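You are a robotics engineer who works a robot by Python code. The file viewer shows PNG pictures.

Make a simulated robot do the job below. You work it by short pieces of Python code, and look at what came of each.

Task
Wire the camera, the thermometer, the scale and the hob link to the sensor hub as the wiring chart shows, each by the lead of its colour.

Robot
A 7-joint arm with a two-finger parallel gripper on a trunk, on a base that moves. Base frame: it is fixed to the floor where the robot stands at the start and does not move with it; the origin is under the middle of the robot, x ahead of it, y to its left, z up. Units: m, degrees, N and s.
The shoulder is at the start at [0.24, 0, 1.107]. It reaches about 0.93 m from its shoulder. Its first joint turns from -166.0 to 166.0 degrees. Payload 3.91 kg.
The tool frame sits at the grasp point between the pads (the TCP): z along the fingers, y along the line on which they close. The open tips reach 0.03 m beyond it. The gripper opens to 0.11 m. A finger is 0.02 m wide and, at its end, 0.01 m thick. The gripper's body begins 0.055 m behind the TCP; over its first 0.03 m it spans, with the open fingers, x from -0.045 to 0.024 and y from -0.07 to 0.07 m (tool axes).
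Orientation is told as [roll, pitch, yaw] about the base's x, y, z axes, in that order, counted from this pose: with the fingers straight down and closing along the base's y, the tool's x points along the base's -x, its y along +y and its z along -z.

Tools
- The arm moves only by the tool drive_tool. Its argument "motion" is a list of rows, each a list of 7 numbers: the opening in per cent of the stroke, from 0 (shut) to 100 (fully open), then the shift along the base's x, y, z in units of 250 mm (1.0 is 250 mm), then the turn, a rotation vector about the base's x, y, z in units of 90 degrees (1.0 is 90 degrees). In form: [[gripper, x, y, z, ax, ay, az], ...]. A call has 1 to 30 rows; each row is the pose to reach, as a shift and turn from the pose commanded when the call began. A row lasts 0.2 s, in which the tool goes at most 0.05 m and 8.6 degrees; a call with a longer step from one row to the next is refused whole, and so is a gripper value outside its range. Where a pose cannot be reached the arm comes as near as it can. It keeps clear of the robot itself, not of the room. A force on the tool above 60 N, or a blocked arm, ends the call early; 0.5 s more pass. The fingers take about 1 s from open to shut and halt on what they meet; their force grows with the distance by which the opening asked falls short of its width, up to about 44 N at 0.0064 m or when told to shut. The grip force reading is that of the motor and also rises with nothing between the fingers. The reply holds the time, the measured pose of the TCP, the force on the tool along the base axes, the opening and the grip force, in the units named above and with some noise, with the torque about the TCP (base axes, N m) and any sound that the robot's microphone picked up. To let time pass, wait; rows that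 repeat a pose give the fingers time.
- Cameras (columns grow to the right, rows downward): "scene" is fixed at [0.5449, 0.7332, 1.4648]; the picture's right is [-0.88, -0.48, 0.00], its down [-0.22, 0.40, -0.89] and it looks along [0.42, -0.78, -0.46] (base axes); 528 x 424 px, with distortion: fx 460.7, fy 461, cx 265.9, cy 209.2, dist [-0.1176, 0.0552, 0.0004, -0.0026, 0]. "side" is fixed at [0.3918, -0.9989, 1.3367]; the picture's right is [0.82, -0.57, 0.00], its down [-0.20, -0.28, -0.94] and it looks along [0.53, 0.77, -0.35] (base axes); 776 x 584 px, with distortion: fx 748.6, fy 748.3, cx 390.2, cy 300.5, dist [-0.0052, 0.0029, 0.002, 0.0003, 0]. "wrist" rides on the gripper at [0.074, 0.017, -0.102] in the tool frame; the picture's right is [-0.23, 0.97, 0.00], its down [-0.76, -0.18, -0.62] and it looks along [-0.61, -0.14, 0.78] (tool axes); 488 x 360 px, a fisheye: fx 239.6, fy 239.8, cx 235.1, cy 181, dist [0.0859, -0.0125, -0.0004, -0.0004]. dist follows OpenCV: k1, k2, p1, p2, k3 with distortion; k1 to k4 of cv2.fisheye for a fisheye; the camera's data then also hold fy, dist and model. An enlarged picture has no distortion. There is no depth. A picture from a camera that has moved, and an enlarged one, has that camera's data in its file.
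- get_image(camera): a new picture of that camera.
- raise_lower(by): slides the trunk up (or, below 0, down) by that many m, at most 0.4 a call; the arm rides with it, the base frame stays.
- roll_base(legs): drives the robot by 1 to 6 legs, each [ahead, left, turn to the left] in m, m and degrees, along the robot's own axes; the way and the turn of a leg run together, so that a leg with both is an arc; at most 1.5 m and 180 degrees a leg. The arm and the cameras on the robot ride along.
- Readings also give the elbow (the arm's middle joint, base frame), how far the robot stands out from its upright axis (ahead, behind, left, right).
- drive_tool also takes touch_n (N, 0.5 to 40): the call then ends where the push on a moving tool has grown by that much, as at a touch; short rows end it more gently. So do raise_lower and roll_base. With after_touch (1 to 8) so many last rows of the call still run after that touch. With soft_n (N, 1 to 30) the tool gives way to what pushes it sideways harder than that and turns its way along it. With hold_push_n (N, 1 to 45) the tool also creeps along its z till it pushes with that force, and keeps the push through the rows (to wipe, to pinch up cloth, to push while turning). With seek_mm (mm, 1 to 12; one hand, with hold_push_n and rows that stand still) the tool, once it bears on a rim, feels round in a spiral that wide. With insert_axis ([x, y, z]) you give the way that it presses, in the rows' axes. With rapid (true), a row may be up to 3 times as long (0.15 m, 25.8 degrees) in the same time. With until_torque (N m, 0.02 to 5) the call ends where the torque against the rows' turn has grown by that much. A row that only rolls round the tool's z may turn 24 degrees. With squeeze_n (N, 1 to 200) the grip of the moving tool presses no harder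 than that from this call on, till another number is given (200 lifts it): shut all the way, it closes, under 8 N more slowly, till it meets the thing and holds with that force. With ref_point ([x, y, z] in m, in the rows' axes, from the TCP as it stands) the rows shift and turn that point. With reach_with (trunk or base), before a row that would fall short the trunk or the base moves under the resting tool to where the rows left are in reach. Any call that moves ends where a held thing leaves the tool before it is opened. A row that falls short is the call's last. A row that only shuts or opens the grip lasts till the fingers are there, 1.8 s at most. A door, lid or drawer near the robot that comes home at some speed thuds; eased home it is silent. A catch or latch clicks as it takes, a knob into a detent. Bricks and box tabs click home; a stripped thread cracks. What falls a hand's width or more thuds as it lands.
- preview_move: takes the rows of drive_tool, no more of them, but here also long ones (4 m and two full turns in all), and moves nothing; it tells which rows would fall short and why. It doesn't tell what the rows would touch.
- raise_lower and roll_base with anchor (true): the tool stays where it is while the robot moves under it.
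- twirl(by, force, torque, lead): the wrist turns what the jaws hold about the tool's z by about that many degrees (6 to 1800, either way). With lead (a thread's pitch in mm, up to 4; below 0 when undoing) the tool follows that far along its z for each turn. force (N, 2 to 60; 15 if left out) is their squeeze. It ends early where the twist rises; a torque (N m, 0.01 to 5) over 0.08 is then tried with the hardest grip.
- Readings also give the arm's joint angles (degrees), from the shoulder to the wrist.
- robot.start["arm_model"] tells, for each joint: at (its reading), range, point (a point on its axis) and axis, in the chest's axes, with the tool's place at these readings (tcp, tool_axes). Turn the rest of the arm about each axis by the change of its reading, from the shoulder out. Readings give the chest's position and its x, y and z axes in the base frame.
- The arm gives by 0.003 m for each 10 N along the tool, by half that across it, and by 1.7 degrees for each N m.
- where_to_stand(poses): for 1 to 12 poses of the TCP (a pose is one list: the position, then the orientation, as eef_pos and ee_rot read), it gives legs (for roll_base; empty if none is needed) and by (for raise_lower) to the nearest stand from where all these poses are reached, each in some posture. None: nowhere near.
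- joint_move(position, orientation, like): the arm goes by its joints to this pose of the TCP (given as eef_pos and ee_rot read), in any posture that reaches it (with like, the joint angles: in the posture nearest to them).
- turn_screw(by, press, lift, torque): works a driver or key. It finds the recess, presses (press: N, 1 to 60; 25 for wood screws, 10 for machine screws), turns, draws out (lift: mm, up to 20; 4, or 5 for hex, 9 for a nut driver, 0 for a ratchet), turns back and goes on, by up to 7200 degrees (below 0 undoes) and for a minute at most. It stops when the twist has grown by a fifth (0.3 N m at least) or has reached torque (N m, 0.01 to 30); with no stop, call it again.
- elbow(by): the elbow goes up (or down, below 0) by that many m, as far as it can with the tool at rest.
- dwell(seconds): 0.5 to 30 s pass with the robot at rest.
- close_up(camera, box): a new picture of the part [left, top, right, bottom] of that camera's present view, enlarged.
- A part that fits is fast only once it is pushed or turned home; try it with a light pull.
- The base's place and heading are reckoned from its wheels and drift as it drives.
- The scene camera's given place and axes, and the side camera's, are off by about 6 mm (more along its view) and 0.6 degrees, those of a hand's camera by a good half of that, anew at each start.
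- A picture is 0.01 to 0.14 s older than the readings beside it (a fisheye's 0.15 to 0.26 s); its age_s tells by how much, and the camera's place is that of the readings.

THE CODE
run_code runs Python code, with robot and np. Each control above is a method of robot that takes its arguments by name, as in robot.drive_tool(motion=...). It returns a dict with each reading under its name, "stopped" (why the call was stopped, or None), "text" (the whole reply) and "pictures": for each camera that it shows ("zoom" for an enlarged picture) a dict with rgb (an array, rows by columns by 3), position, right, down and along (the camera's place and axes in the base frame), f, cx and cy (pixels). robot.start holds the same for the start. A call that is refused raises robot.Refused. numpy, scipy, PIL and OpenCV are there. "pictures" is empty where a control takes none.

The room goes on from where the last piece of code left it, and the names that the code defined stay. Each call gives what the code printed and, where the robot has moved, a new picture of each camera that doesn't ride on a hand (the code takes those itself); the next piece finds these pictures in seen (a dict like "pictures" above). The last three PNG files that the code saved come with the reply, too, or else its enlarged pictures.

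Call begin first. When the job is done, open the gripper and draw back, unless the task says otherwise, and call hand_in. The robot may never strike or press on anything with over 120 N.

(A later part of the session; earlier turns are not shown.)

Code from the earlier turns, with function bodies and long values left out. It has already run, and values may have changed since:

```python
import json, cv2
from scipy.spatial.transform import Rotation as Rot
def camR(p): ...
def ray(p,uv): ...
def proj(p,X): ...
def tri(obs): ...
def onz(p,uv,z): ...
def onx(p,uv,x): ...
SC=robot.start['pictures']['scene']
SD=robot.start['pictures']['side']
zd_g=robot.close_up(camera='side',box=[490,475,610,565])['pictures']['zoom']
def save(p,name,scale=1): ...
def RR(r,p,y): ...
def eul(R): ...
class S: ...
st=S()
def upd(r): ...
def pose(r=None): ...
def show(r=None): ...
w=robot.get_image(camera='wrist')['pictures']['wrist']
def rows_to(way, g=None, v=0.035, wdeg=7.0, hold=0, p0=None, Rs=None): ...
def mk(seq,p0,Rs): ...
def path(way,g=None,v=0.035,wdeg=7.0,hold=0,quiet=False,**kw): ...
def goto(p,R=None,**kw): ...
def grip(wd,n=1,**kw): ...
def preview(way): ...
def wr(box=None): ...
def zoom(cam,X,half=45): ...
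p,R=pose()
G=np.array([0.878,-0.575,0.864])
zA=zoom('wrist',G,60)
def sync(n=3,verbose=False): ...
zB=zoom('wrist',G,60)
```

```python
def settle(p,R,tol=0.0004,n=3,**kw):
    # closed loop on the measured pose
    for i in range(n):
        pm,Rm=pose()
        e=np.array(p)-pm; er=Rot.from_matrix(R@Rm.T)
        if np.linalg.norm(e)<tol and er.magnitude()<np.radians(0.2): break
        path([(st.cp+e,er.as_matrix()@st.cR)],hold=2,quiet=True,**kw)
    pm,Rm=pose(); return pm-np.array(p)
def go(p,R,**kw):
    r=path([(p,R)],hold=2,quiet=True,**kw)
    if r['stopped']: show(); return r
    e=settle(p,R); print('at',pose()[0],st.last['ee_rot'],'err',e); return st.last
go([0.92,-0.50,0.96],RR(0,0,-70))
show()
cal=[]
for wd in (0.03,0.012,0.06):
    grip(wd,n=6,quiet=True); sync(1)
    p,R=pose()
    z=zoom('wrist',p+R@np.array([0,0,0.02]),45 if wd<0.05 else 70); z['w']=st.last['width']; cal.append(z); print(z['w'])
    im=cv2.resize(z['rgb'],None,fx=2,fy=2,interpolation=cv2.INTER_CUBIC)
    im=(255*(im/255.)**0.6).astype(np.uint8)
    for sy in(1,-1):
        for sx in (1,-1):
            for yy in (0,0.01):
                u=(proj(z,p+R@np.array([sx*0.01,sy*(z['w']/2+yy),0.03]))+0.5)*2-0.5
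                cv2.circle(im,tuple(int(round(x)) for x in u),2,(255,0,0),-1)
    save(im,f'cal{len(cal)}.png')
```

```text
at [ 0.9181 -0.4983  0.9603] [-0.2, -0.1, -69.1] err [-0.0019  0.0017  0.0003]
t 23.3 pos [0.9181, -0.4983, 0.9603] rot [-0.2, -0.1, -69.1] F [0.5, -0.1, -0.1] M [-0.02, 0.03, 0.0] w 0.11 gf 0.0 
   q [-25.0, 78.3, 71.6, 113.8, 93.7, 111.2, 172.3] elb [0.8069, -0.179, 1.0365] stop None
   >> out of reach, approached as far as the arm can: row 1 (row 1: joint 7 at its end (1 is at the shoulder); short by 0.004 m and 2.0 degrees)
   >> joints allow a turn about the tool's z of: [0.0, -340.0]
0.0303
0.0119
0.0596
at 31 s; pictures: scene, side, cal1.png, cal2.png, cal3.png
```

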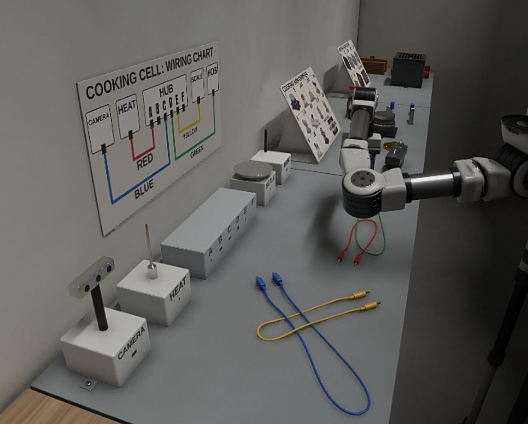

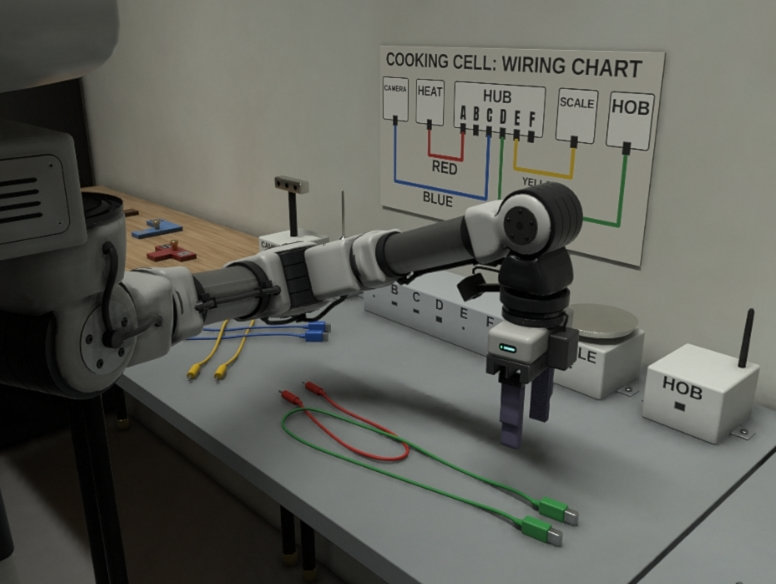

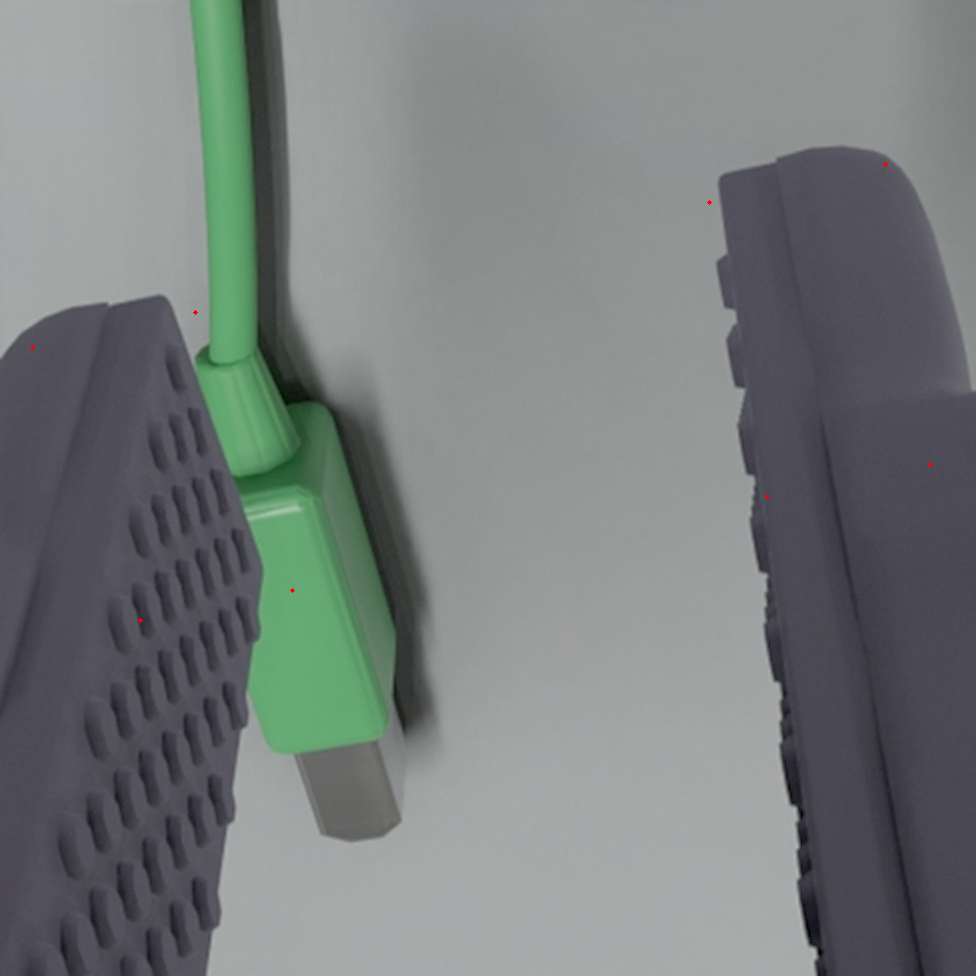

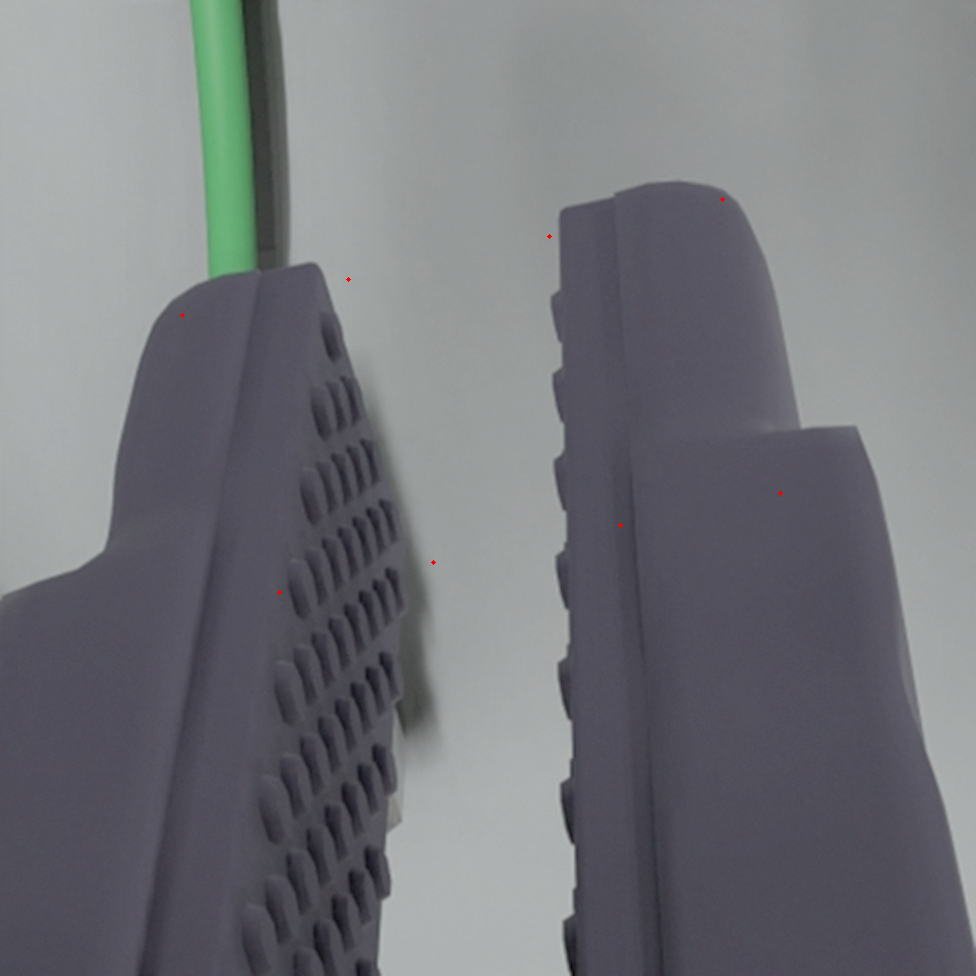

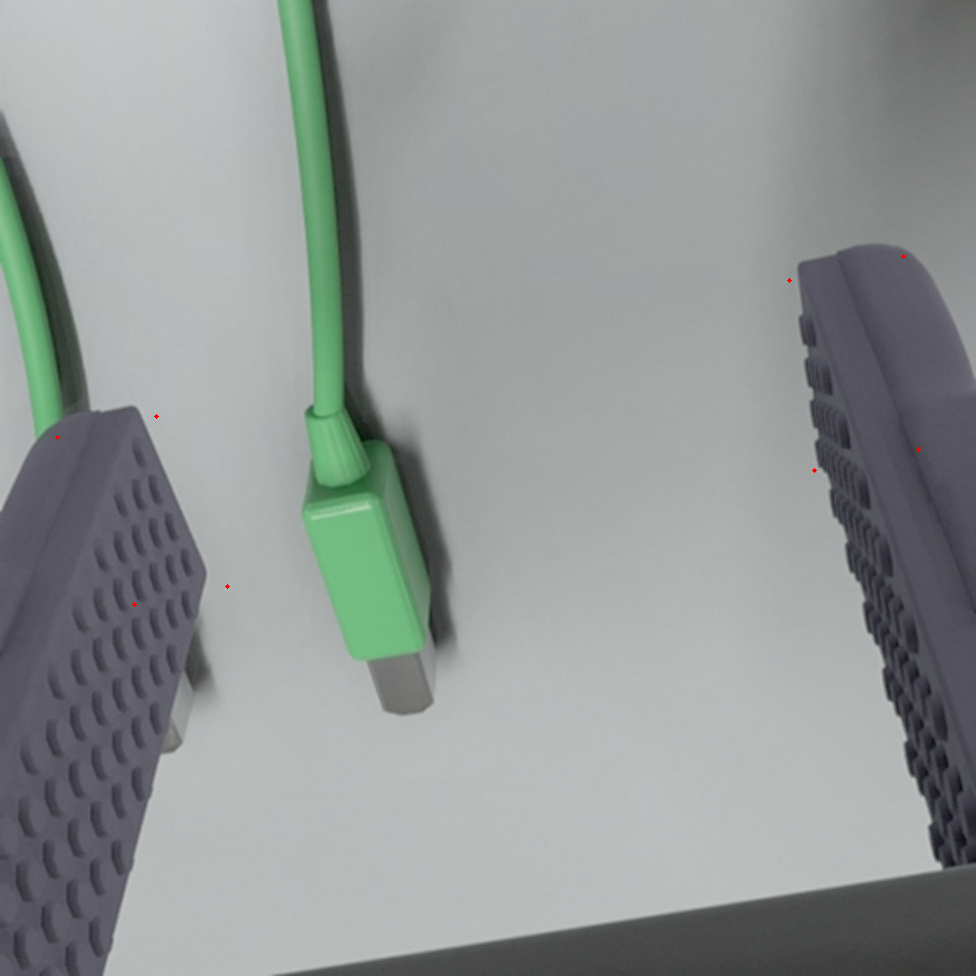

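```python
from scipy.optimize import least_squares
AM=robot.start['arm_model']
at=np.array(AM['at']);PT=np.array(AM['point']);AX=np.array(AM['axis']);AX=AX/np.linalg.norm(AX,axis=1)[:,None];RG=np.array(AM['range'])
def fk(q,r=None):
    r=r or st.last
    C=np.array(r['chest axes']).T; c=np.array(r['chest position'])
    R=np.eye(3);t=np.zeros(3);pts=[]
    for i in range(7):
        pts.append(c+C@(R@PT[i]+t))
        Ri=Rot.from_rotvec(AX[i]*np.radians(q[i]-at[i])).as_matrix()
        t=t+R@(PT[i]-Ri@PT[i]); R=R@Ri
    return c+C@(R@np.array(AM['tcp'])+t), C@R@np.array(AM['tool_axes']).T, np.array(pts)
p,R,pts=fk(st.last['joint angles']); print(p,eul(R),pts[3],pose()[0],st.last['elbow'])
def ik(p,R,q0,ez=None,r=None):
    q0=np.clip(np.array(q0,float),RG[:,0]+1,RG[:,1]-1)
    def f(q):
        a,B,pts=fk(q,r)
        e=[(a-p)*1000,Rot.from_matrix(B@R.T).as_rotvec()*300,(q-q0)*0.003]
        if ez is not None: e.append([(pts[3][2]-ez)*10])
        return np.concatenate(e)
    s=least_squares(f,q0,bounds=(RG[:,0],RG[:,1]))
    a,B,pts=fk(s.x,r)
    return s.x.round(1),round(float(np.linalg.norm(a-p)),4),pts[3].round(3)
for nm,p,R in [('plug',[0.88,-0.57,0.886],RR(0,0,-70)),('hob',[1.12,-0.53,0.915],RR(0,0,9)),('D',[1.06,-0.125,0.915],RR(0,0,9))]:
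    for q0 in ([-18,115,90,110,-110,-70,0],[18,115,-90,110,110,-70,0],[18,115,-90,110,-70,70,-100]):
        print(nm,*ik(np.array(p),R,q0,1.22))
```

```text
[ 0.9186 -0.4999  0.9594] [ -0.066   -0.17   -69.1256] [ 0.8076 -0.18    1.0352] [ 0.9182 -0.4983  0.9602] [0.8069, -0.179, 1.0365]
plug [ -16.   111.4  105.2  116.  -103.8  -67.7  -15. ] 0.0 [ 0.816 -0.238  1.22 ]
plug [  93.9  111.5 -105.3  116.   103.9  -67.5   95.9] 0.0 [ 0.563 -0.686  1.221]
plug [  93.9  111.5 -105.3  116.   -76.2   67.6  -84.1] 0.0 [ 0.563 -0.686  1.22 ]
hob [   0.7  113.   127.7   63.6 -129.5  -70.7  -48.9] 0.0 [ 0.836 -0.329  1.218]
hob [  49.9  113.  -127.8   63.6  129.6  -70.7   -0.9] 0.0 [ 0.773 -0.552  1.218]
hob [  57.5   91.4  -88.4   64.6  -89.7   91.9 -172. ] 0.0022 [ 0.763 -0.597  1.107]
D [ -46.   112.4  117.1   76.6 -119.6  -71.2  -19.7] 0.0 [ 0.714 -0.091  1.219]
D [  21.   112.4 -117.2   76.6  119.7  -71.2   45.6] 0.0 [ 0.834 -0.39   1.22 ]
D [  21.1  112.2 -116.9   76.6  -60.6   71.3 -134.3] 0.0 [ 0.835 -0.39   1.219]
at 31 s; pictures: none, as the robot has not moved
```

```python
goto([0.84,-0.52,1.10],RR(0,0,-30),hold=1)
q,e,el=ik(np.array([0.84,-0.52,1.10]),RR(0,0,-30),[-18,115,90,110,-110,-70,0],1.28); print(q,e,el)
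try:
    r=upd(robot.joint_move(position=[0.84,-0.52,1.10],orientation=[0,0,-30],like=[float(x) for x in q])); show(); sync(1)
except robot.Refused as ex: print('refused',ex)
```

```text
t 32.8 pos [0.8418, -0.5214, 1.0984] rot [0.2, -0.2, -30.0] F [0.2, -0.2, 0.1] M [0.01, 0.01, 0.0] w 0.0596 gf 0.0 
   q [-27.9, 108.2, 67.6, 117.3, 63.5, 100.3, 124.0] elb [0.7828, -0.1743, 1.2243] stop None
   >> joints allow a turn about the tool's z of: [50.0, -300.0]
[ -32.2  118.4   72.5  117.5 -123.   -90.8  -50.5] 0.0 [ 0.751 -0.17   1.281]
t 38.0 pos [0.8395, -0.5204, 1.1007] rot [0.1, -0.2, -30.0] F [-0.7, -0.7, 0.6] M [0.04, -0.01, 0.0] w 0.0596 gf 0.1 
   q [-31.3, 116.1, 71.3, 117.4, -121.4, -93.0, -51.7] elb [0.7565, -0.1654, 1.2654] stop None
at 39 s; pictures: scene, side
```

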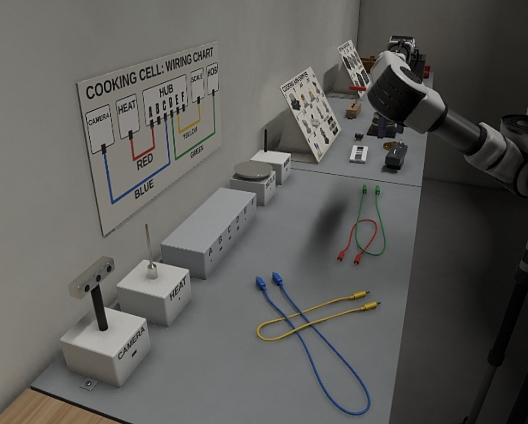

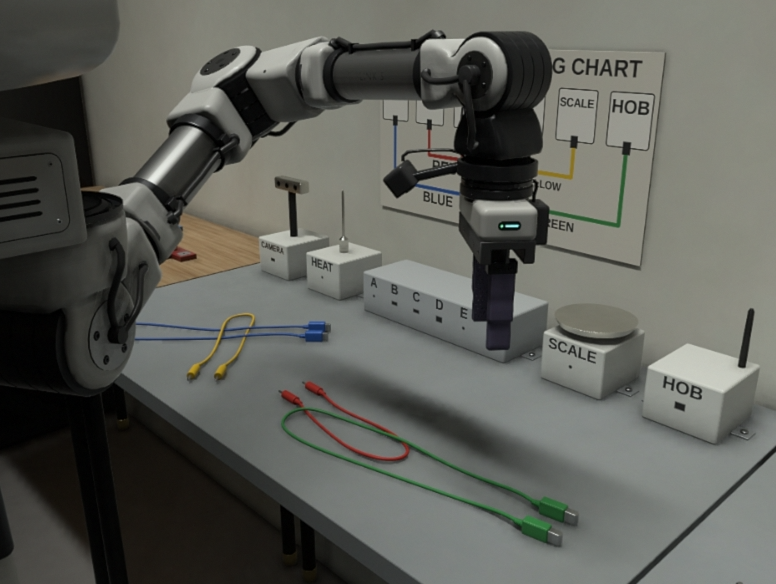

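```python
SOCK0={'A':[1.0634,0.0321,0.8916],'B':[1.0717,-0.0188,0.8912],'C':[1.0798,-0.0699,0.8913],'D':[1.0878,-0.1211,0.892],'E':[1.0958,-0.1717,0.8915],'F':[1.1042,-0.2231,0.8917],'cam':[1.0177,0.3342,0.8895],'heat':[1.0413,0.1765,0.8909],'scale':[1.1267,-0.3663,0.8948],'hob':[1.147,-0.5253,0.8965]}
SOCK0={k:np.array(v) for k,v in SOCK0.items()}
def dirv(yaw): return np.array([np.cos(np.radians(yaw)),np.sin(np.radians(yaw)),0])
UP=np.array([0,0,1.])
def viewpose(X,yaw,pitch,dist=0.21,roll=0):
    R=RR(roll,pitch,yaw)
    c=np.array([0.074,0.017,-0.102]); d=np.array([0.0,0.0,0.03])-c; d/=np.linalg.norm(d)
    return X-R@(c+d*dist),R
def blob(z,X,rad=0.011):
    uv=proj(z,X); d=np.linalg.norm(X-z['position']); rp=rad/d*z['f']
    g=cv2.GaussianBlur(z['rgb'].astype(np.float32).mean(2),(0,0),0.7)
    yy,xx=np.mgrid[:g.shape[0],:g.shape[1]]
    m=(xx-uv[0])**2+(yy-uv[1])**2<(rp*1.3)**2
    if m.sum()<20: return None
    bg=np.percentile(g[m],75); lo=np.percentile(g[m],0.7)
    b=(g<(bg+lo)/2).astype(np.uint8)
    n,lab,stt,cen=cv2.connectedComponentsWithStats(b)
    best=None
    for i in range(1,n):
        dd=np.linalg.norm(cen[i]-uv)
        if dd<rp and stt[i,4]>8 and stt[i,4]<6*rp*rp and (best is None or dd<best[0]): best=(dd,i)
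    return None if best is None else cen[best[1]]
def sheet(zs,name,marks=None,cols=3,sz=400,gam=0.8):
    ims=[]
    for i,z in enumerate(zs):
        im=(255*(z['rgb']/255.)**gam).astype(np.uint8).copy()
        s=sz/im.shape[1]
        im=cv2.resize(im,None,fx=s,fy=s,interpolation=cv2.INTER_CUBIC)
        if marks:
            for u in marks[i]:
                if u is not None: cv2.drawMarker(im,tuple(int(round((x+0.5)*s-0.5)) for x in u),(255,0,0),cv2.MARKER_CROSS,7,1)
        pad=np.zeros((sz,sz,3),np.uint8); pad[:im.shape[0]]=im[:sz]; ims.append(pad)
    while len(ims)%cols: ims.append(np.zeros((sz,sz,3),np.uint8))
    save(np.vstack([np.hstack(ims[i:i+cols]) for i in range(0,len(ims),cols)]),name)
grip(0.11,quiet=True)
views=[]
E=SOCK0['E']
first=True
for yaw,pitch,dist in [(9,-20,0.23),(-25,-20,0.26),(9,0,0.27),(45,-15,0.26),(9,-35,0.24),(9,-20,0.32)]:
    p,R=viewpose(E,yaw,pitch,dist)
    tips=[p+R@np.array([sx,sy,0.03]) for sx in(-.01,.01) for sy in (-.065,.065)]
    print(p,'tip clear of face',min((E-t)@dirv(9) for t in tips),'low',min(t[2] for t in tips))
    assert min((E-t)@dirv(9) for t in tips)>0.03 and min(t[2] for t in tips)>0.9
    goto(p,R,hold=3,quiet=True); sync(1)
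    for k in 'DEF':
        z=zoom('wrist',SOCK0[k],40); views.append((k,z,blob(z,SOCK0[k])))
show()
sheet([v[1] for v in views],'s.png',[[v[2]] for v in views],cols=6,sz=260)
```

```text
[ 1.0265 -0.1739  0.9701] tip clear of face 0.049135688358818645 low 0.9384697888220424
[ 1.0181 -0.1222  0.9895] tip clear of face 0.01639398822931808 low 0.9579202138993823
Traceback (most recent call last):
  File "code13", line 44, in <module>
    assert min((E-t)@dirv(9) for t in tips)>0.03 and min(t[2] for t in tips)>0.9
           ^^^^^^^^^^^^^^^^^^^^^^^^^^^^^^^^^^^^^^^^^^^^^^^^^^^^^^^^^^^^^^^^^^^^^
AssertionError
at 43 s; pictures: scene, side, 067_zoom.png, 069_zoom.png, 071_zoom.png
```

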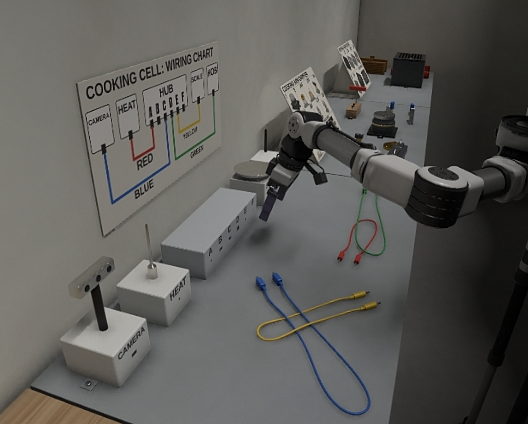

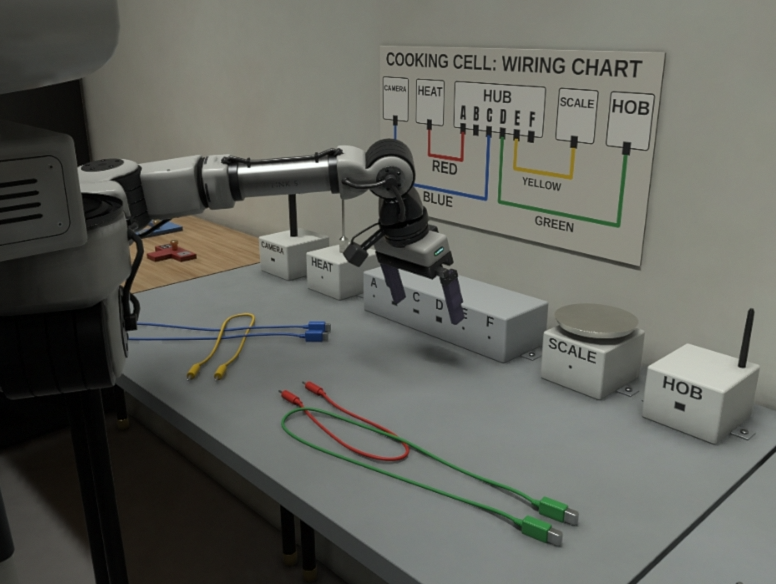

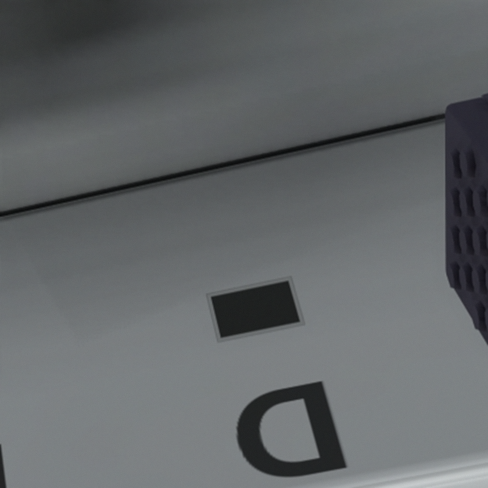

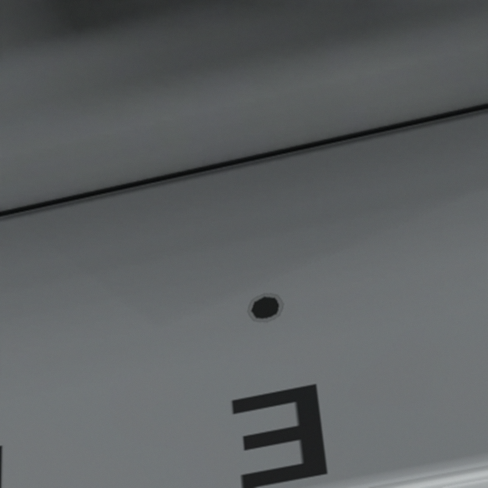

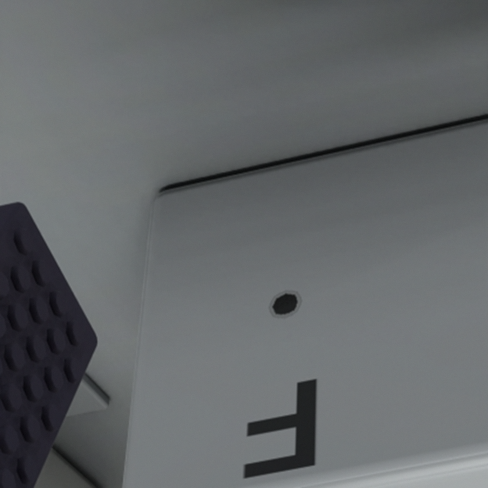

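```python
def onplane(p,uv,X0,n):
    o,d=ray(p,uv); return o+d*((X0-o)@n)/(d@n)
views=[(k,z,blob(z,onplane(z,u,SOCK0[k],dirv(9)),0.008)) for (k,z,_),u in zip(views[:3],[(256,309),(265,307),(285,304)])]
EST={k:onplane(z,u,SOCK0[k],dirv(9)) for k,z,u in views}; print(EST)
E=EST['E']
for yaw,pitch,dist in [(-25,-20,0.29),(9,0,0.28),(45,-15,0.30),(9,-35,0.24),(9,-20,0.34)]:
    p,R=viewpose(E,yaw,pitch,dist)
    tips=[p+R@np.array([sx,sy,0.03]) for sx in(-.01,.01) for sy in (-.065,.065)]
    cl=min((E-t)@dirv(9) for t in tips); lo=min(t[2] for t in tips)
    print(p,cl,lo)
    assert (cl>0.03 and lo>0.9) or lo>0.96
    goto(p,R,hold=3,quiet=True); sync(1)
    for k in 'DEF':
        z=zoom('wrist',EST[k],40); views.append((k,z,blob(z,EST[k])))
show()
sheet([v[1] for v in views],'s.png',[[v[2]] for v in views],cols=6,sz=260)
```

```text
{'D': array([ 1.0877, -0.1205,  0.9045]), 'E': array([ 1.0954, -0.1692,  0.9045]), 'F': array([ 1.1033, -0.2176,  0.9045])}
[ 0.9986 -0.1071  1.022 ] 0.03325201806181327 0.9903482617168576
[ 1.0319 -0.1648  1.0452] 0.05206572522786346 1.0151894569303783
[ 1.0058 -0.2355  1.0386] 0.04658078215177143 1.0069954338947769
[ 0.9993 -0.1745  0.9669] 0.07034111516121593 0.936578845989898
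[ 0.9424 -0.1722  1.0544] 0.1319783753876038 1.0227656368457576
t 54.3 pos [0.942, -0.1729, 1.0564] rot [-0.1, -19.8, 8.9] F [-0.6, -0.1, -0.1] M [0.0, 0.0, -0.02] w 0.11 gf 0.0 
   q [-76.0, 105.8, 76.3, 116.4, -96.9, -80.1, -43.2] elb [0.5558, -0.01, 1.2075] stop None
   >> mean force: [0.09, -0.23, -0.41]
at 54 s; pictures: scene, side, s.png
```

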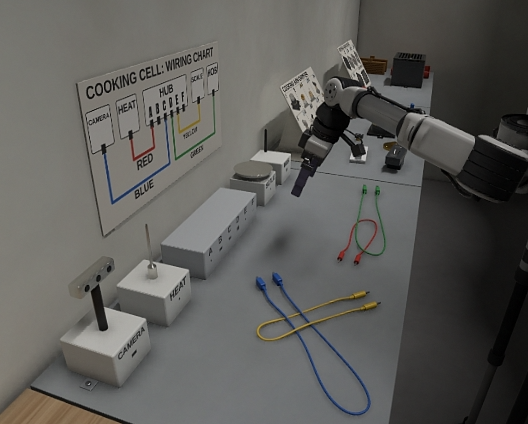

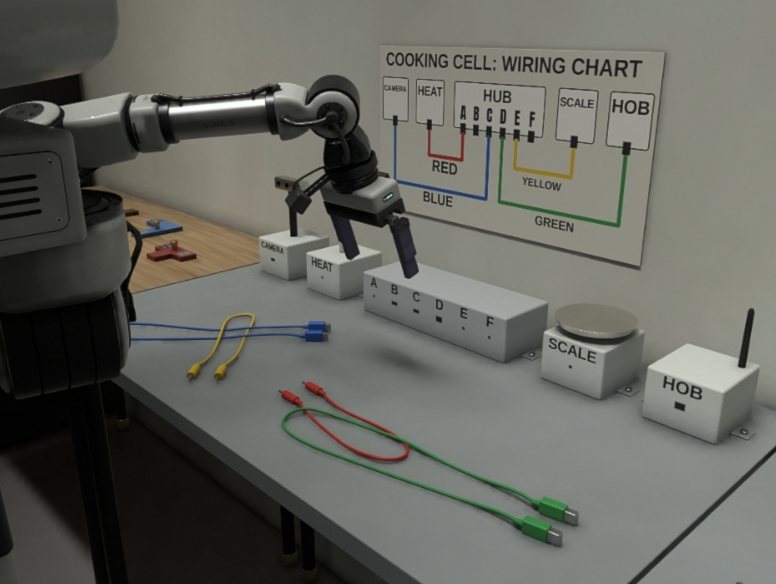

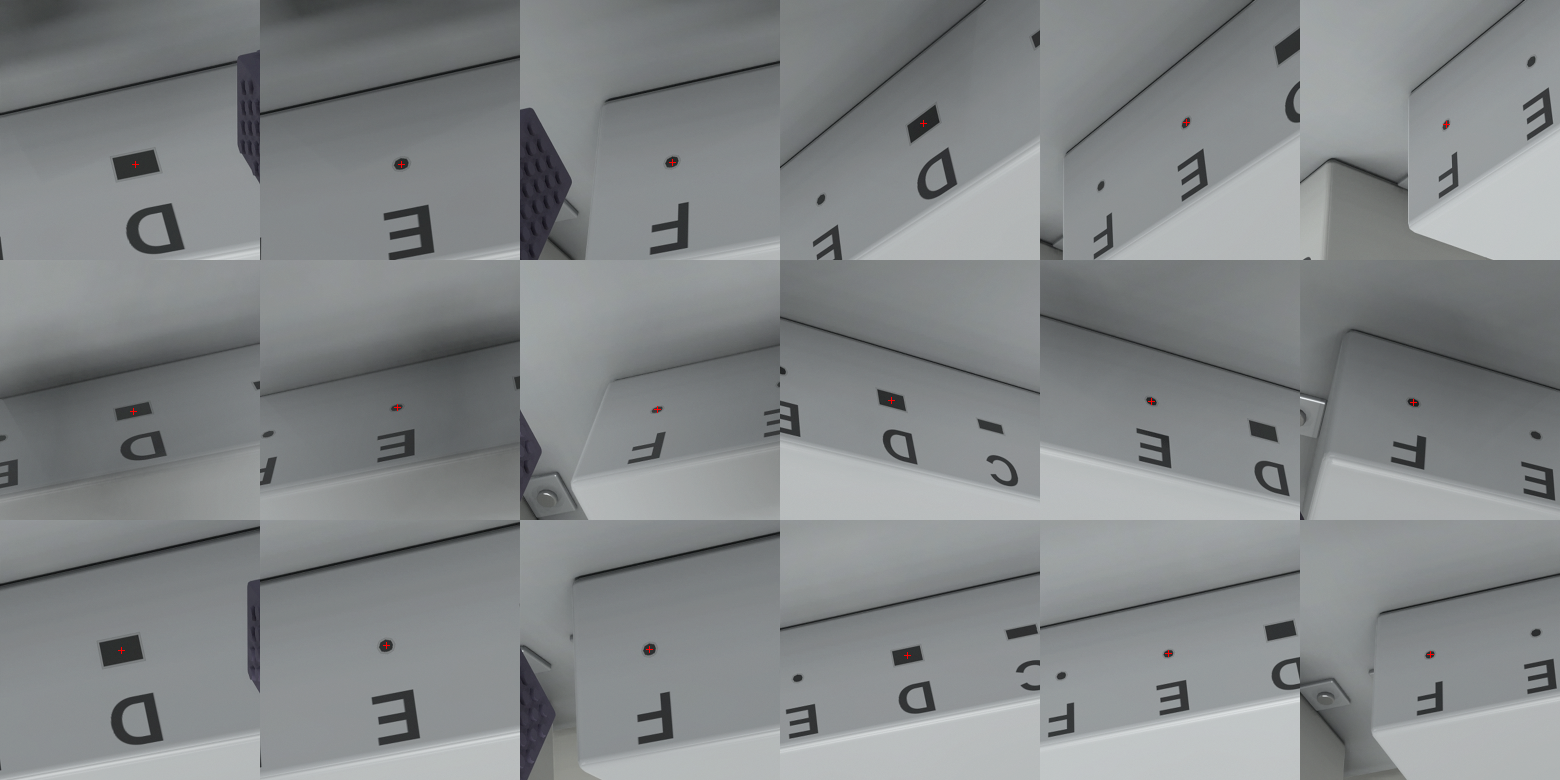

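```python
def fix(z,c=None):
    c=CAL if c is None else c
    if z.get('fixed'): return z
    Rc=camR(z)  # rows: right, down, along
    z2=dict(z); z2['position']=np.array(z['position'])+Rc.T@c[:3]
    Rn=Rot.from_rotvec(c[3:6]).as_matrix()@Rc
    z2['right'],z2['down'],z2['along']=Rn; z2['fixed']=True
    return z2
for k in 'DEF': print(k,*tri([(z,u) for kk,z,u in views if kk==k]))
fobs=[(cal[0],1,1,(722,177)),(cal[0],1,-1,(164,296)),(cal[0],-1,-1,(262,572)),(cal[1],1,1,(562,209)),(cal[1],1,-1,(318,263)),(cal[2],1,1,(799,264)),(cal[2],1,-1,(136,407)),(cal[2],-1,-1,(206,573))]
def res(x,usef=True):
    c=x[:6]; P=dict(zip('DEF',x[6:15].reshape(3,3))); out=[]
    for k,z,u in views:
        zz=fix(z,c); out+=list((proj(zz,P[k])-u)/z['f']*np.linalg.norm(P[k]-z['position'])*1000/0.3)
    if usef:
        for z,sx,sy,u in fobs:
            X=z['tp']+z['tR']@np.array([sx*(0.01+x[17]),sy*(z['w']/2+x[15]),0.03+x[16]])
            out+=list((proj(fix(z,c),X)-((np.array(u)+0.5)/2-0.5))/z['f']*0.152*1000/0.2)
    out+=list(c[:3]/0.004)+list(c[3:]/0.007)+[x[15]/0.002,x[16]/0.001,x[17]/0.001]
    return np.array(out)
x0=np.r_[np.zeros(6),np.concatenate([EST[k] for k in 'DEF']),0,0,0]
for usef in(False,True):
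    s=least_squares(res,x0,args=(usef,),x_scale=0.001)
    print(usef,s.x[:3]*1000,np.degrees(s.x[3:6]),s.x[6:15].reshape(3,3),s.x[15:]*1000,'rms',np.sqrt(np.mean(s.fun[:36]**2))*0.3)
    print(np.sqrt(np.diag(np.linalg.inv(s.jac.T@s.jac)))*1000)
print(s.fun[36:52]*0.2)
CAL=s.x[:6]
```

```text
D [ 1.0995 -0.1172  0.8953] [0.0004 0.0024 0.0006 0.0017 0.0013 0.0006]
E [ 1.1077 -0.169   0.8953] [0.0004 0.0023 0.0006 0.0017 0.0013 0.0005]
F [ 1.1159 -0.2206  0.8955] [0.0004 0.0023 0.0004 0.0017 0.0013 0.0004]
False [ 4.7592 -0.974  -5.5277] [ 0.339   0.2252 -1.021 ] [[ 1.0997 -0.1119  0.8967]
 [ 1.1077 -0.1647  0.8958]
 [ 1.1156 -0.2174  0.8952]] [0. 0. 0.] rms 0.4586735562915559
[0.635  0.8155 2.222  1.8375 2.0756 5.8256 0.407  0.5284 0.7367 0.3524 0.3288 0.6813 0.4267 0.5443 0.676  2.     1.     1.    ]
True [-1.0291  0.3592  0.1178] [-0.0013 -0.5896 -0.4453] [[ 1.0993 -0.1151  0.8966]
 [ 1.1075 -0.1668  0.8962]
 [ 1.1158 -0.2182  0.8959]] [ 1.4889  2.0123 -0.1417] rms 0.7410883886790375
[0.2227 0.5724 1.0668 1.5138 1.3874 2.9763 0.3368 0.2987 0.5064 0.3331 0.2203 0.4889 0.3577 0.2999 0.4911 0.146  0.7248 0.1248]
[-0.1315 -0.1119 -0.1191  0.1496 -0.2017 -0.0874  0.0082  0.0574 -0.3113  0.1269 -0.4511 -0.1105  0.0475  0.1296  0.1191  0.1394]
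at 54 s; pictures: none, as the robot has not moved
```

```python
from scipy import ndimage as ndi
from scipy.spatial import ConvexHull
HUE={'green':(66,22),'blue':(108,12),'red':(1,10),'yellow':(24,10)}
def cmask(z,col):
    hsv=cv2.cvtColor(cv2.GaussianBlur(np.ascontiguousarray(z['rgb']),(0,0),0.6),cv2.COLOR_RGB2HSV).astype(float)
    h0,dh=HUE[col]; d=np.abs((hsv[...,0]-h0+90)%180-90)
    return (d<dh)&(hsv[...,1]>(100 if col!='green' else 85))&(hsv[...,2]>12)
def fmask(z):
    hsv=cv2.cvtColor(cv2.GaussianBlur(np.ascontiguousarray(z['rgb']),(0,0),1.0),cv2.COLOR_RGB2HSV).astype(float)
    return (np.abs(hsv[...,0]-128)<14)&(hsv[...,1]>45)
def sdf(m): return np.where(m,-(ndi.distance_transform_edt(m)-0.5),ndi.distance_transform_edt(~m)-0.5)
sph=np.array([[np.cos(a)*np.cos(b),np.sin(a)*np.cos(b),np.sin(b)] for a in np.linspace(0,2*np.pi,12,endpoint=False) for b in np.linspace(-np.pi/2,np.pi/2,7)])
def rbox(x0,x1,W,T,r):
    c=np.array([[x,sy*(W/2-r),sz*(T/2-r)] for x in(x0+r,x1-r) for sy in(-1,1) for sz in(-1,1)])
    return (c[:,None]+sph[None]*r).reshape(-1,3)
def cyl(rings,n=24):
    a=np.linspace(0,2*np.pi,n,endpoint=False)
    return np.concatenate([np.c_[np.full(n,x),r*np.cos(a),r*np.sin(a)] for x,r in rings])
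def hullpts(uv,n=80):
    h=uv[ConvexHull(uv).vertices]; c=h.mean(0)
    # points of the outline at fixed bearings from its middle
    lo=np.array([(uv[:,0].min()+uv[:,0].max())/2,(uv[:,1].min()+uv[:,1].max())/2])
    eq=ConvexHull(uv).equations
    a=np.linspace(0,2*np.pi,n,endpoint=False); d=np.c_[np.cos(a),np.sin(a)]
    den=d@eq[:,:2].T; num=-(eq[:,:2]@lo+eq[:,2])
    t=np.where(den>1e-9,num/np.maximum(den,1e-9),1e9).min(1)
    return lo+d*t[:,None],h
def samp(F,uv): return ndi.map_coordinates(F,[uv[:,1],uv[:,0]],order=1,mode='nearest')
def plugR(yaw,pitch=0,roll=0): return Rot.from_euler('xyz',[roll,pitch,yaw],degrees=True).as_matrix()
# plug frame: origin at the body's front face, x to the tip, y across the wide side
obsG=[fix(zA),fix(zB),fix(cal[2]),zd_g]
SD_=[sdf(cmask(z,'green')) for z in obsG]
def resG(x):
    L,W,T=x[4:7]; out=[]
    for i,(z,F) in enumerate(zip(obsG,SD_)):
        P=rbox(-L,0,W,T,0.0012)@plugR(x[3]*1000,0,90).T+x[:3]
        uv=proj(z,P)+x[7+2*i:9+2*i]*z['f']/np.linalg.norm(x[:3]-z['position'])
        u,_=hullpts(uv); out+=list(samp(F,u))
    out+=list(x[7:13]/0.001)+list(x[13:]/0.01)
    return np.array(out)
X0=tri([(fix(zA),(535/2,790/2)),(fix(zB),(185/2,595/2))])[0]; print(X0)
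x=np.r_[X0-[0,0,0.007],-0.075,0.028,0.016,0.011,np.zeros(8)]
for i,(z,u) in enumerate(zip(obsG,[(645/2,735/2),(225/2,630/2),(368/2,550/2),(410,225)])):
    c=x[:3]-dirv(-75)*0.014; x[7+2*i:9+2*i]=(np.array(u)-proj(z,c))/z['f']*np.linalg.norm(x[:3]-z['position'])
for fs in (5,1.0):
    s=least_squares(resG,x,x_scale=0.001,loss='cauchy',f_scale=fs,diff_step=None); x=s.x
print(x[:3],x[3]*1000,x[4:7]*1000,x[7:]*1000)
ims=[]
for i,z in enumerate(obsG):
    L,W,T=x[4:7]; Rp=plugR(x[3]*1000,0,90); sh=x[7+2*i:9+2*i]*z['f']/np.linalg.norm(x[:3]-z['position'])
    im=cv2.resize((255*(z['rgb']/255.)**0.7).astype(np.uint8),None,fx=1.5,fy=1.5,interpolation=cv2.INTER_CUBIC)
    for P in (rbox(-L,0,W,T,0.0012),rbox(-0.0,0.013,0.0117,0.008,0.0001)):
        _,h=hullpts(proj(z,P@Rp.T+x[:3])+sh); cv2.polylines(im,[(((h+0.5)*1.5-0.5)*16).astype(np.int32)],True,(255,0,0),1,cv2.LINE_AA,4)
    ims.append(im[:732,-732:])
save(np.vstack([np.hstack(ims[:2]),np.hstack(ims[2:])]),'s.png')
xG=x.copy()
```

```text
[ 0.9127 -0.5676  0.8756]
[ 0.9105 -0.5648  0.8721] -70.63206362736787 [26.7748 16.109  11.6586] [-3.2249 -0.8744 -2.7337 -3.9053  2.9364  0.4999 -2.3913  9.2854]
at 54 s; pictures: s.png
```

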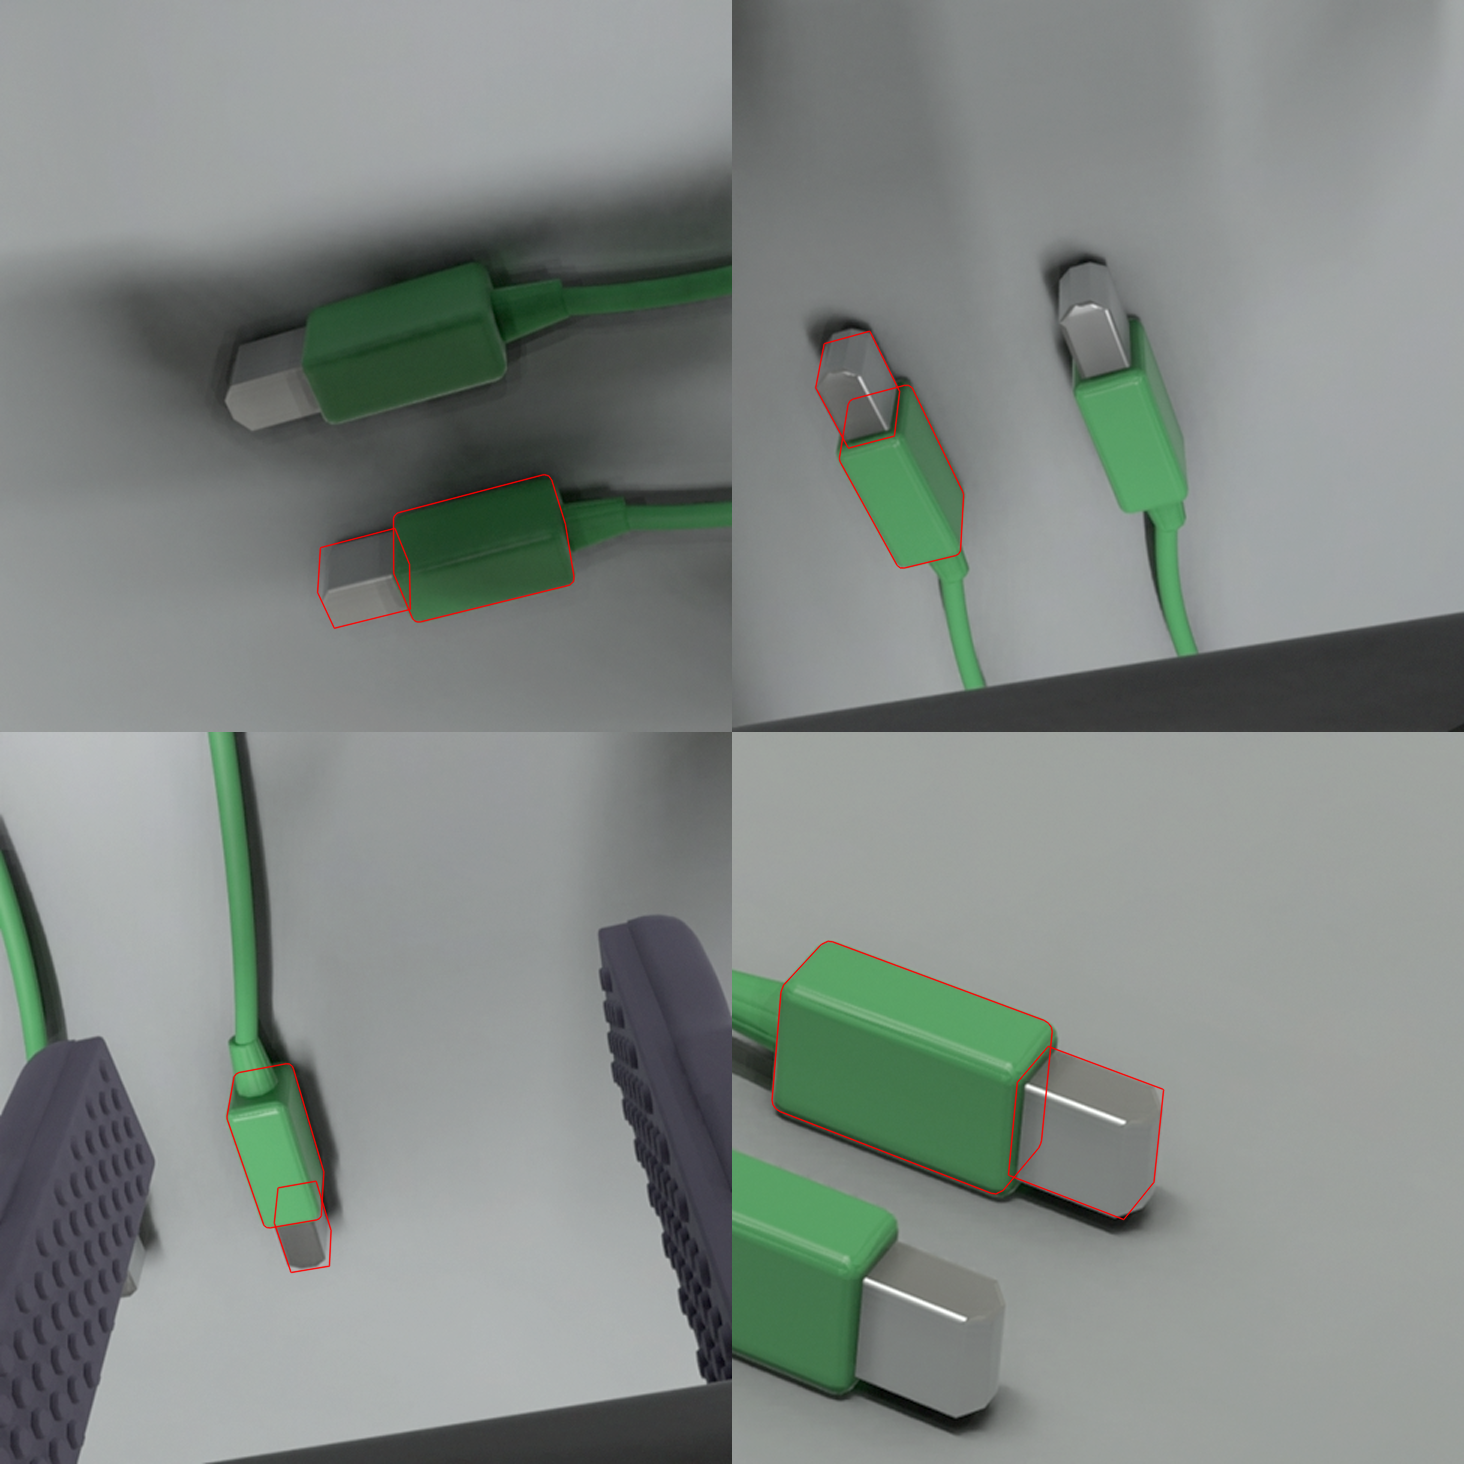

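```python
path([([0.97,-0.45,1.03],RR(0,0,-30)),([0.97,-0.56,0.92],RR(0,0,-70))],g=10,hold=2); sync(1)
go([0.97,-0.56,0.905],RR(0,0,-70))
r=goto([0.97,-0.56,0.880],RR(0,0,-70),v=0.002,touch_n=2)
r=upd(robot.dwell(seconds=0.6)); show()
```

```text
t 57.7 pos [0.9722, -0.56, 0.9162] rot [0.1, 0.2, -70.2] F [-0.6, 0.1, 0.4] M [0.02, -0.04, -0.04] w 0.0109 gf 0.1 
   q [-16.4, 97.8, 93.5, 99.3, -96.9, -85.4, -2.7] elb [0.8312, -0.2271, 1.1458] stop None
   >> mean force: [-0.06, -0.42, -0.66]
   >> joints allow a turn about the tool's z of: [170.0, -180.0]
at [ 0.9694 -0.5613  0.904 ] [0.0, -0.1, -70.3] err [-0.0006 -0.0013 -0.001 ]
!! ended off the aim by [-0.0019  0.0005  0.0104]
t 63.6 pos [0.9681, -0.5595, 0.8904] rot [0.0, -0.2, -70.2] F [-0.9, -1.0, -0.8] M [0.01, 0.0, 0.01] w 0.0109 gf 0.0 
   q [-16.6, 95.4, 95.8, 100.2, -94.3, -83.1, -3.4] elb [0.8306, -0.2256, 1.1343] stop stopped in row 10: the force on the tool changed by as much as was asked; the commanded pose now lies on the row's line, as far along as the tool got
   >> joints allow a turn about the tool's z of: [170.0, -170.0]
   >> stopped in row 10: the force on the tool changed by as much as was asked; the commanded pose now lies on the row's line, as far along as the tool got
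t 64.2 pos [0.9681, -0.5595, 0.8904] rot [0.0, -0.2, -70.2] F [0.3, -0.1, 0.8] M [-0.01, 0.04, -0.05] w 0.0109 gf 0.0 
   q [-16.6, 95.4, 95.8, 100.2, -94.3, -83.1, -3.4] elb [0.8306, -0.2256, 1.1343] stop None
   >> mean force: [0.07, 0.15, 0.07]
at 64 s; pictures: scene, side
```

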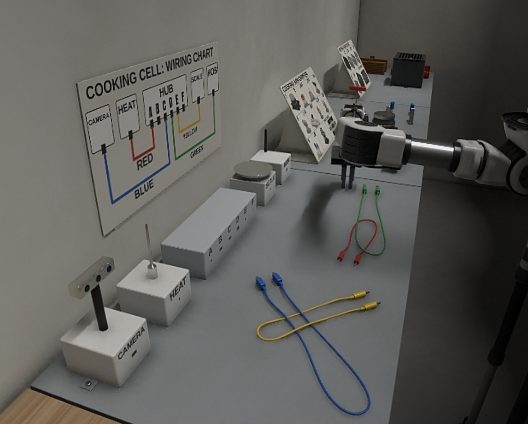

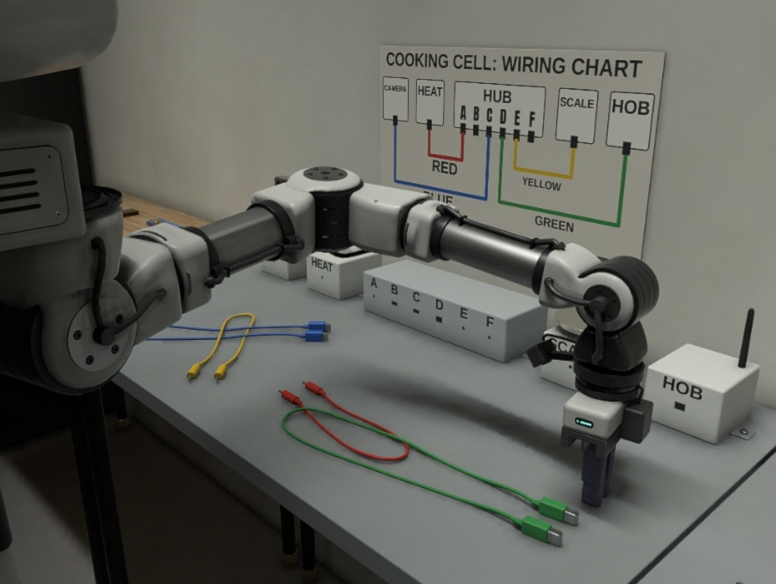

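```python
ZT=0.859; FL=0.031
DIM={'green':dict(L=0.0268,W=0.016,T=0.0116,tip=(0.013,0.0117,0.008))}
def body(col):
    d=DIM[col]
    if 'D' in d:
        r=d['D']/2; return cyl([(-d['L'],r-0.001),(-d['L']+0.001,r),(-0.001,r),(0,r-0.001)])
    return rbox(-d['L'],0,d['W'],d['T'],0.0012)
def tipm(col):
    d=DIM[col]; t=d['tip']
    if 'D' in d: return cyl([(0,t[1]/2),(t[0]-0.0015,t[1]/2),(t[0],t[1]/6)])
    return rbox(0,t[0],t[1],t[2],0.0002)
def draw(z,items,name=None,sc=2,gam=0.7,pts=()):
    im=cv2.resize((255*(z['rgb']/255.)**gam).astype(np.uint8),None,fx=sc,fy=sc,interpolation=cv2.INTER_CUBIC)
    for P,c in items:
        _,h=hullpts(proj(z,P)); cv2.polylines(im,[(((h+0.5)*sc-0.5)*16).astype(np.int32)],True,c,1,cv2.LINE_AA,4)
    for X in pts:
        u=proj(z,X); cv2.drawMarker(im,tuple(int(round((x+0.5)*sc-0.5)) for x in u),(255,255,0),cv2.MARKER_CROSS,11,1)
    if name: save(im,name)
    return im
def pitems(col,X,Rp,c=(255,0,255)): return [(body(col)@Rp.T+X,c),(tipm(col)@Rp.T+X,c)]
def fit_table(z,col,X0,yaw0,roll,search=0.008,dyaw=15,name='fit.png'):
    z=fix(z) if 'tp' in z and np.linalg.norm(z['position']-z['tp'])<0.15 else z
    d=DIM[col]; h=d['D']/2 if 'D' in d else (d['W']/2 if roll else d['T']/2)
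    m=cmask(z,col); F=sdf(m); B=body(col)
    def f(x):
        u,_=hullpts(proj(z,B@plugR(x[2]*1000,0,roll).T+[x[0],x[1],ZT+h])); return samp(F,u)
    best=[]
    for dx in np.linspace(-search,search,7):
        for dy in np.linspace(-search,search,7):
            for da in (-dyaw,0,dyaw):
                x=np.array([X0[0]+dx,X0[1]+dy,(yaw0+da)/1000]); best.append((np.minimum(np.abs(f(x)),25).mean(),x))
    best.sort(key=lambda t:t[0]); sols=[]
    for _,x in best[:4]:
        for fs in (5,1): s=least_squares(f,x,x_scale=0.001,loss='cauchy',f_scale=fs); x=s.x
        sols.append((s.cost,x,np.median(np.abs(s.fun))))
    c,x,md=min(sols,key=lambda t:t[0])
    X=np.array([x[0],x[1],ZT+h]); yaw=x[2]*1000
    print(col,'front',X,'yaw',round(yaw,1),'median px',round(md,2))
    if name: draw(z,pitems(col,X,plugR(yaw,0,roll)),name)
    return X,yaw
def look(X,half=45):
    upd(robot.dwell(seconds=0.5)); return fix(zoom('wrist',X,half))
g1=np.array([0.9105,-0.5648,0.867]); y1=-70.6
path([([0.968,-0.56,0.925],RR(0,0,-70)),(g1-dirv(y1)*0.022+UP*0.055,RR(0,0,y1))],g=28,hold=2)
z=look(g1-dirv(y1)*0.012); g1,y1=fit_table(z,'green',g1,y1,90)
```

```text
t 65.4 pos [0.9043, -0.5458, 0.9213] rot [-0.1, 0.1, -70.0] F [0.8, -1.1, -0.6] M [0.0, -0.01, 0.0] w 0.0308 gf 0.1 
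   q [-22.0, 97.9, 92.1, 113.6, -96.4, -85.2, -11.7] elb [0.8183, -0.1967, 1.1542] stop None
   >> mean force: [-0.84, 0.28, -0.09]
   >> joints allow a turn about the tool's z of: [180.0, -170.0]
green front [ 0.9125 -0.5688  0.867 ] yaw -70.2 median px 0.74
at 66 s; pictures: scene, side, fit.png
```

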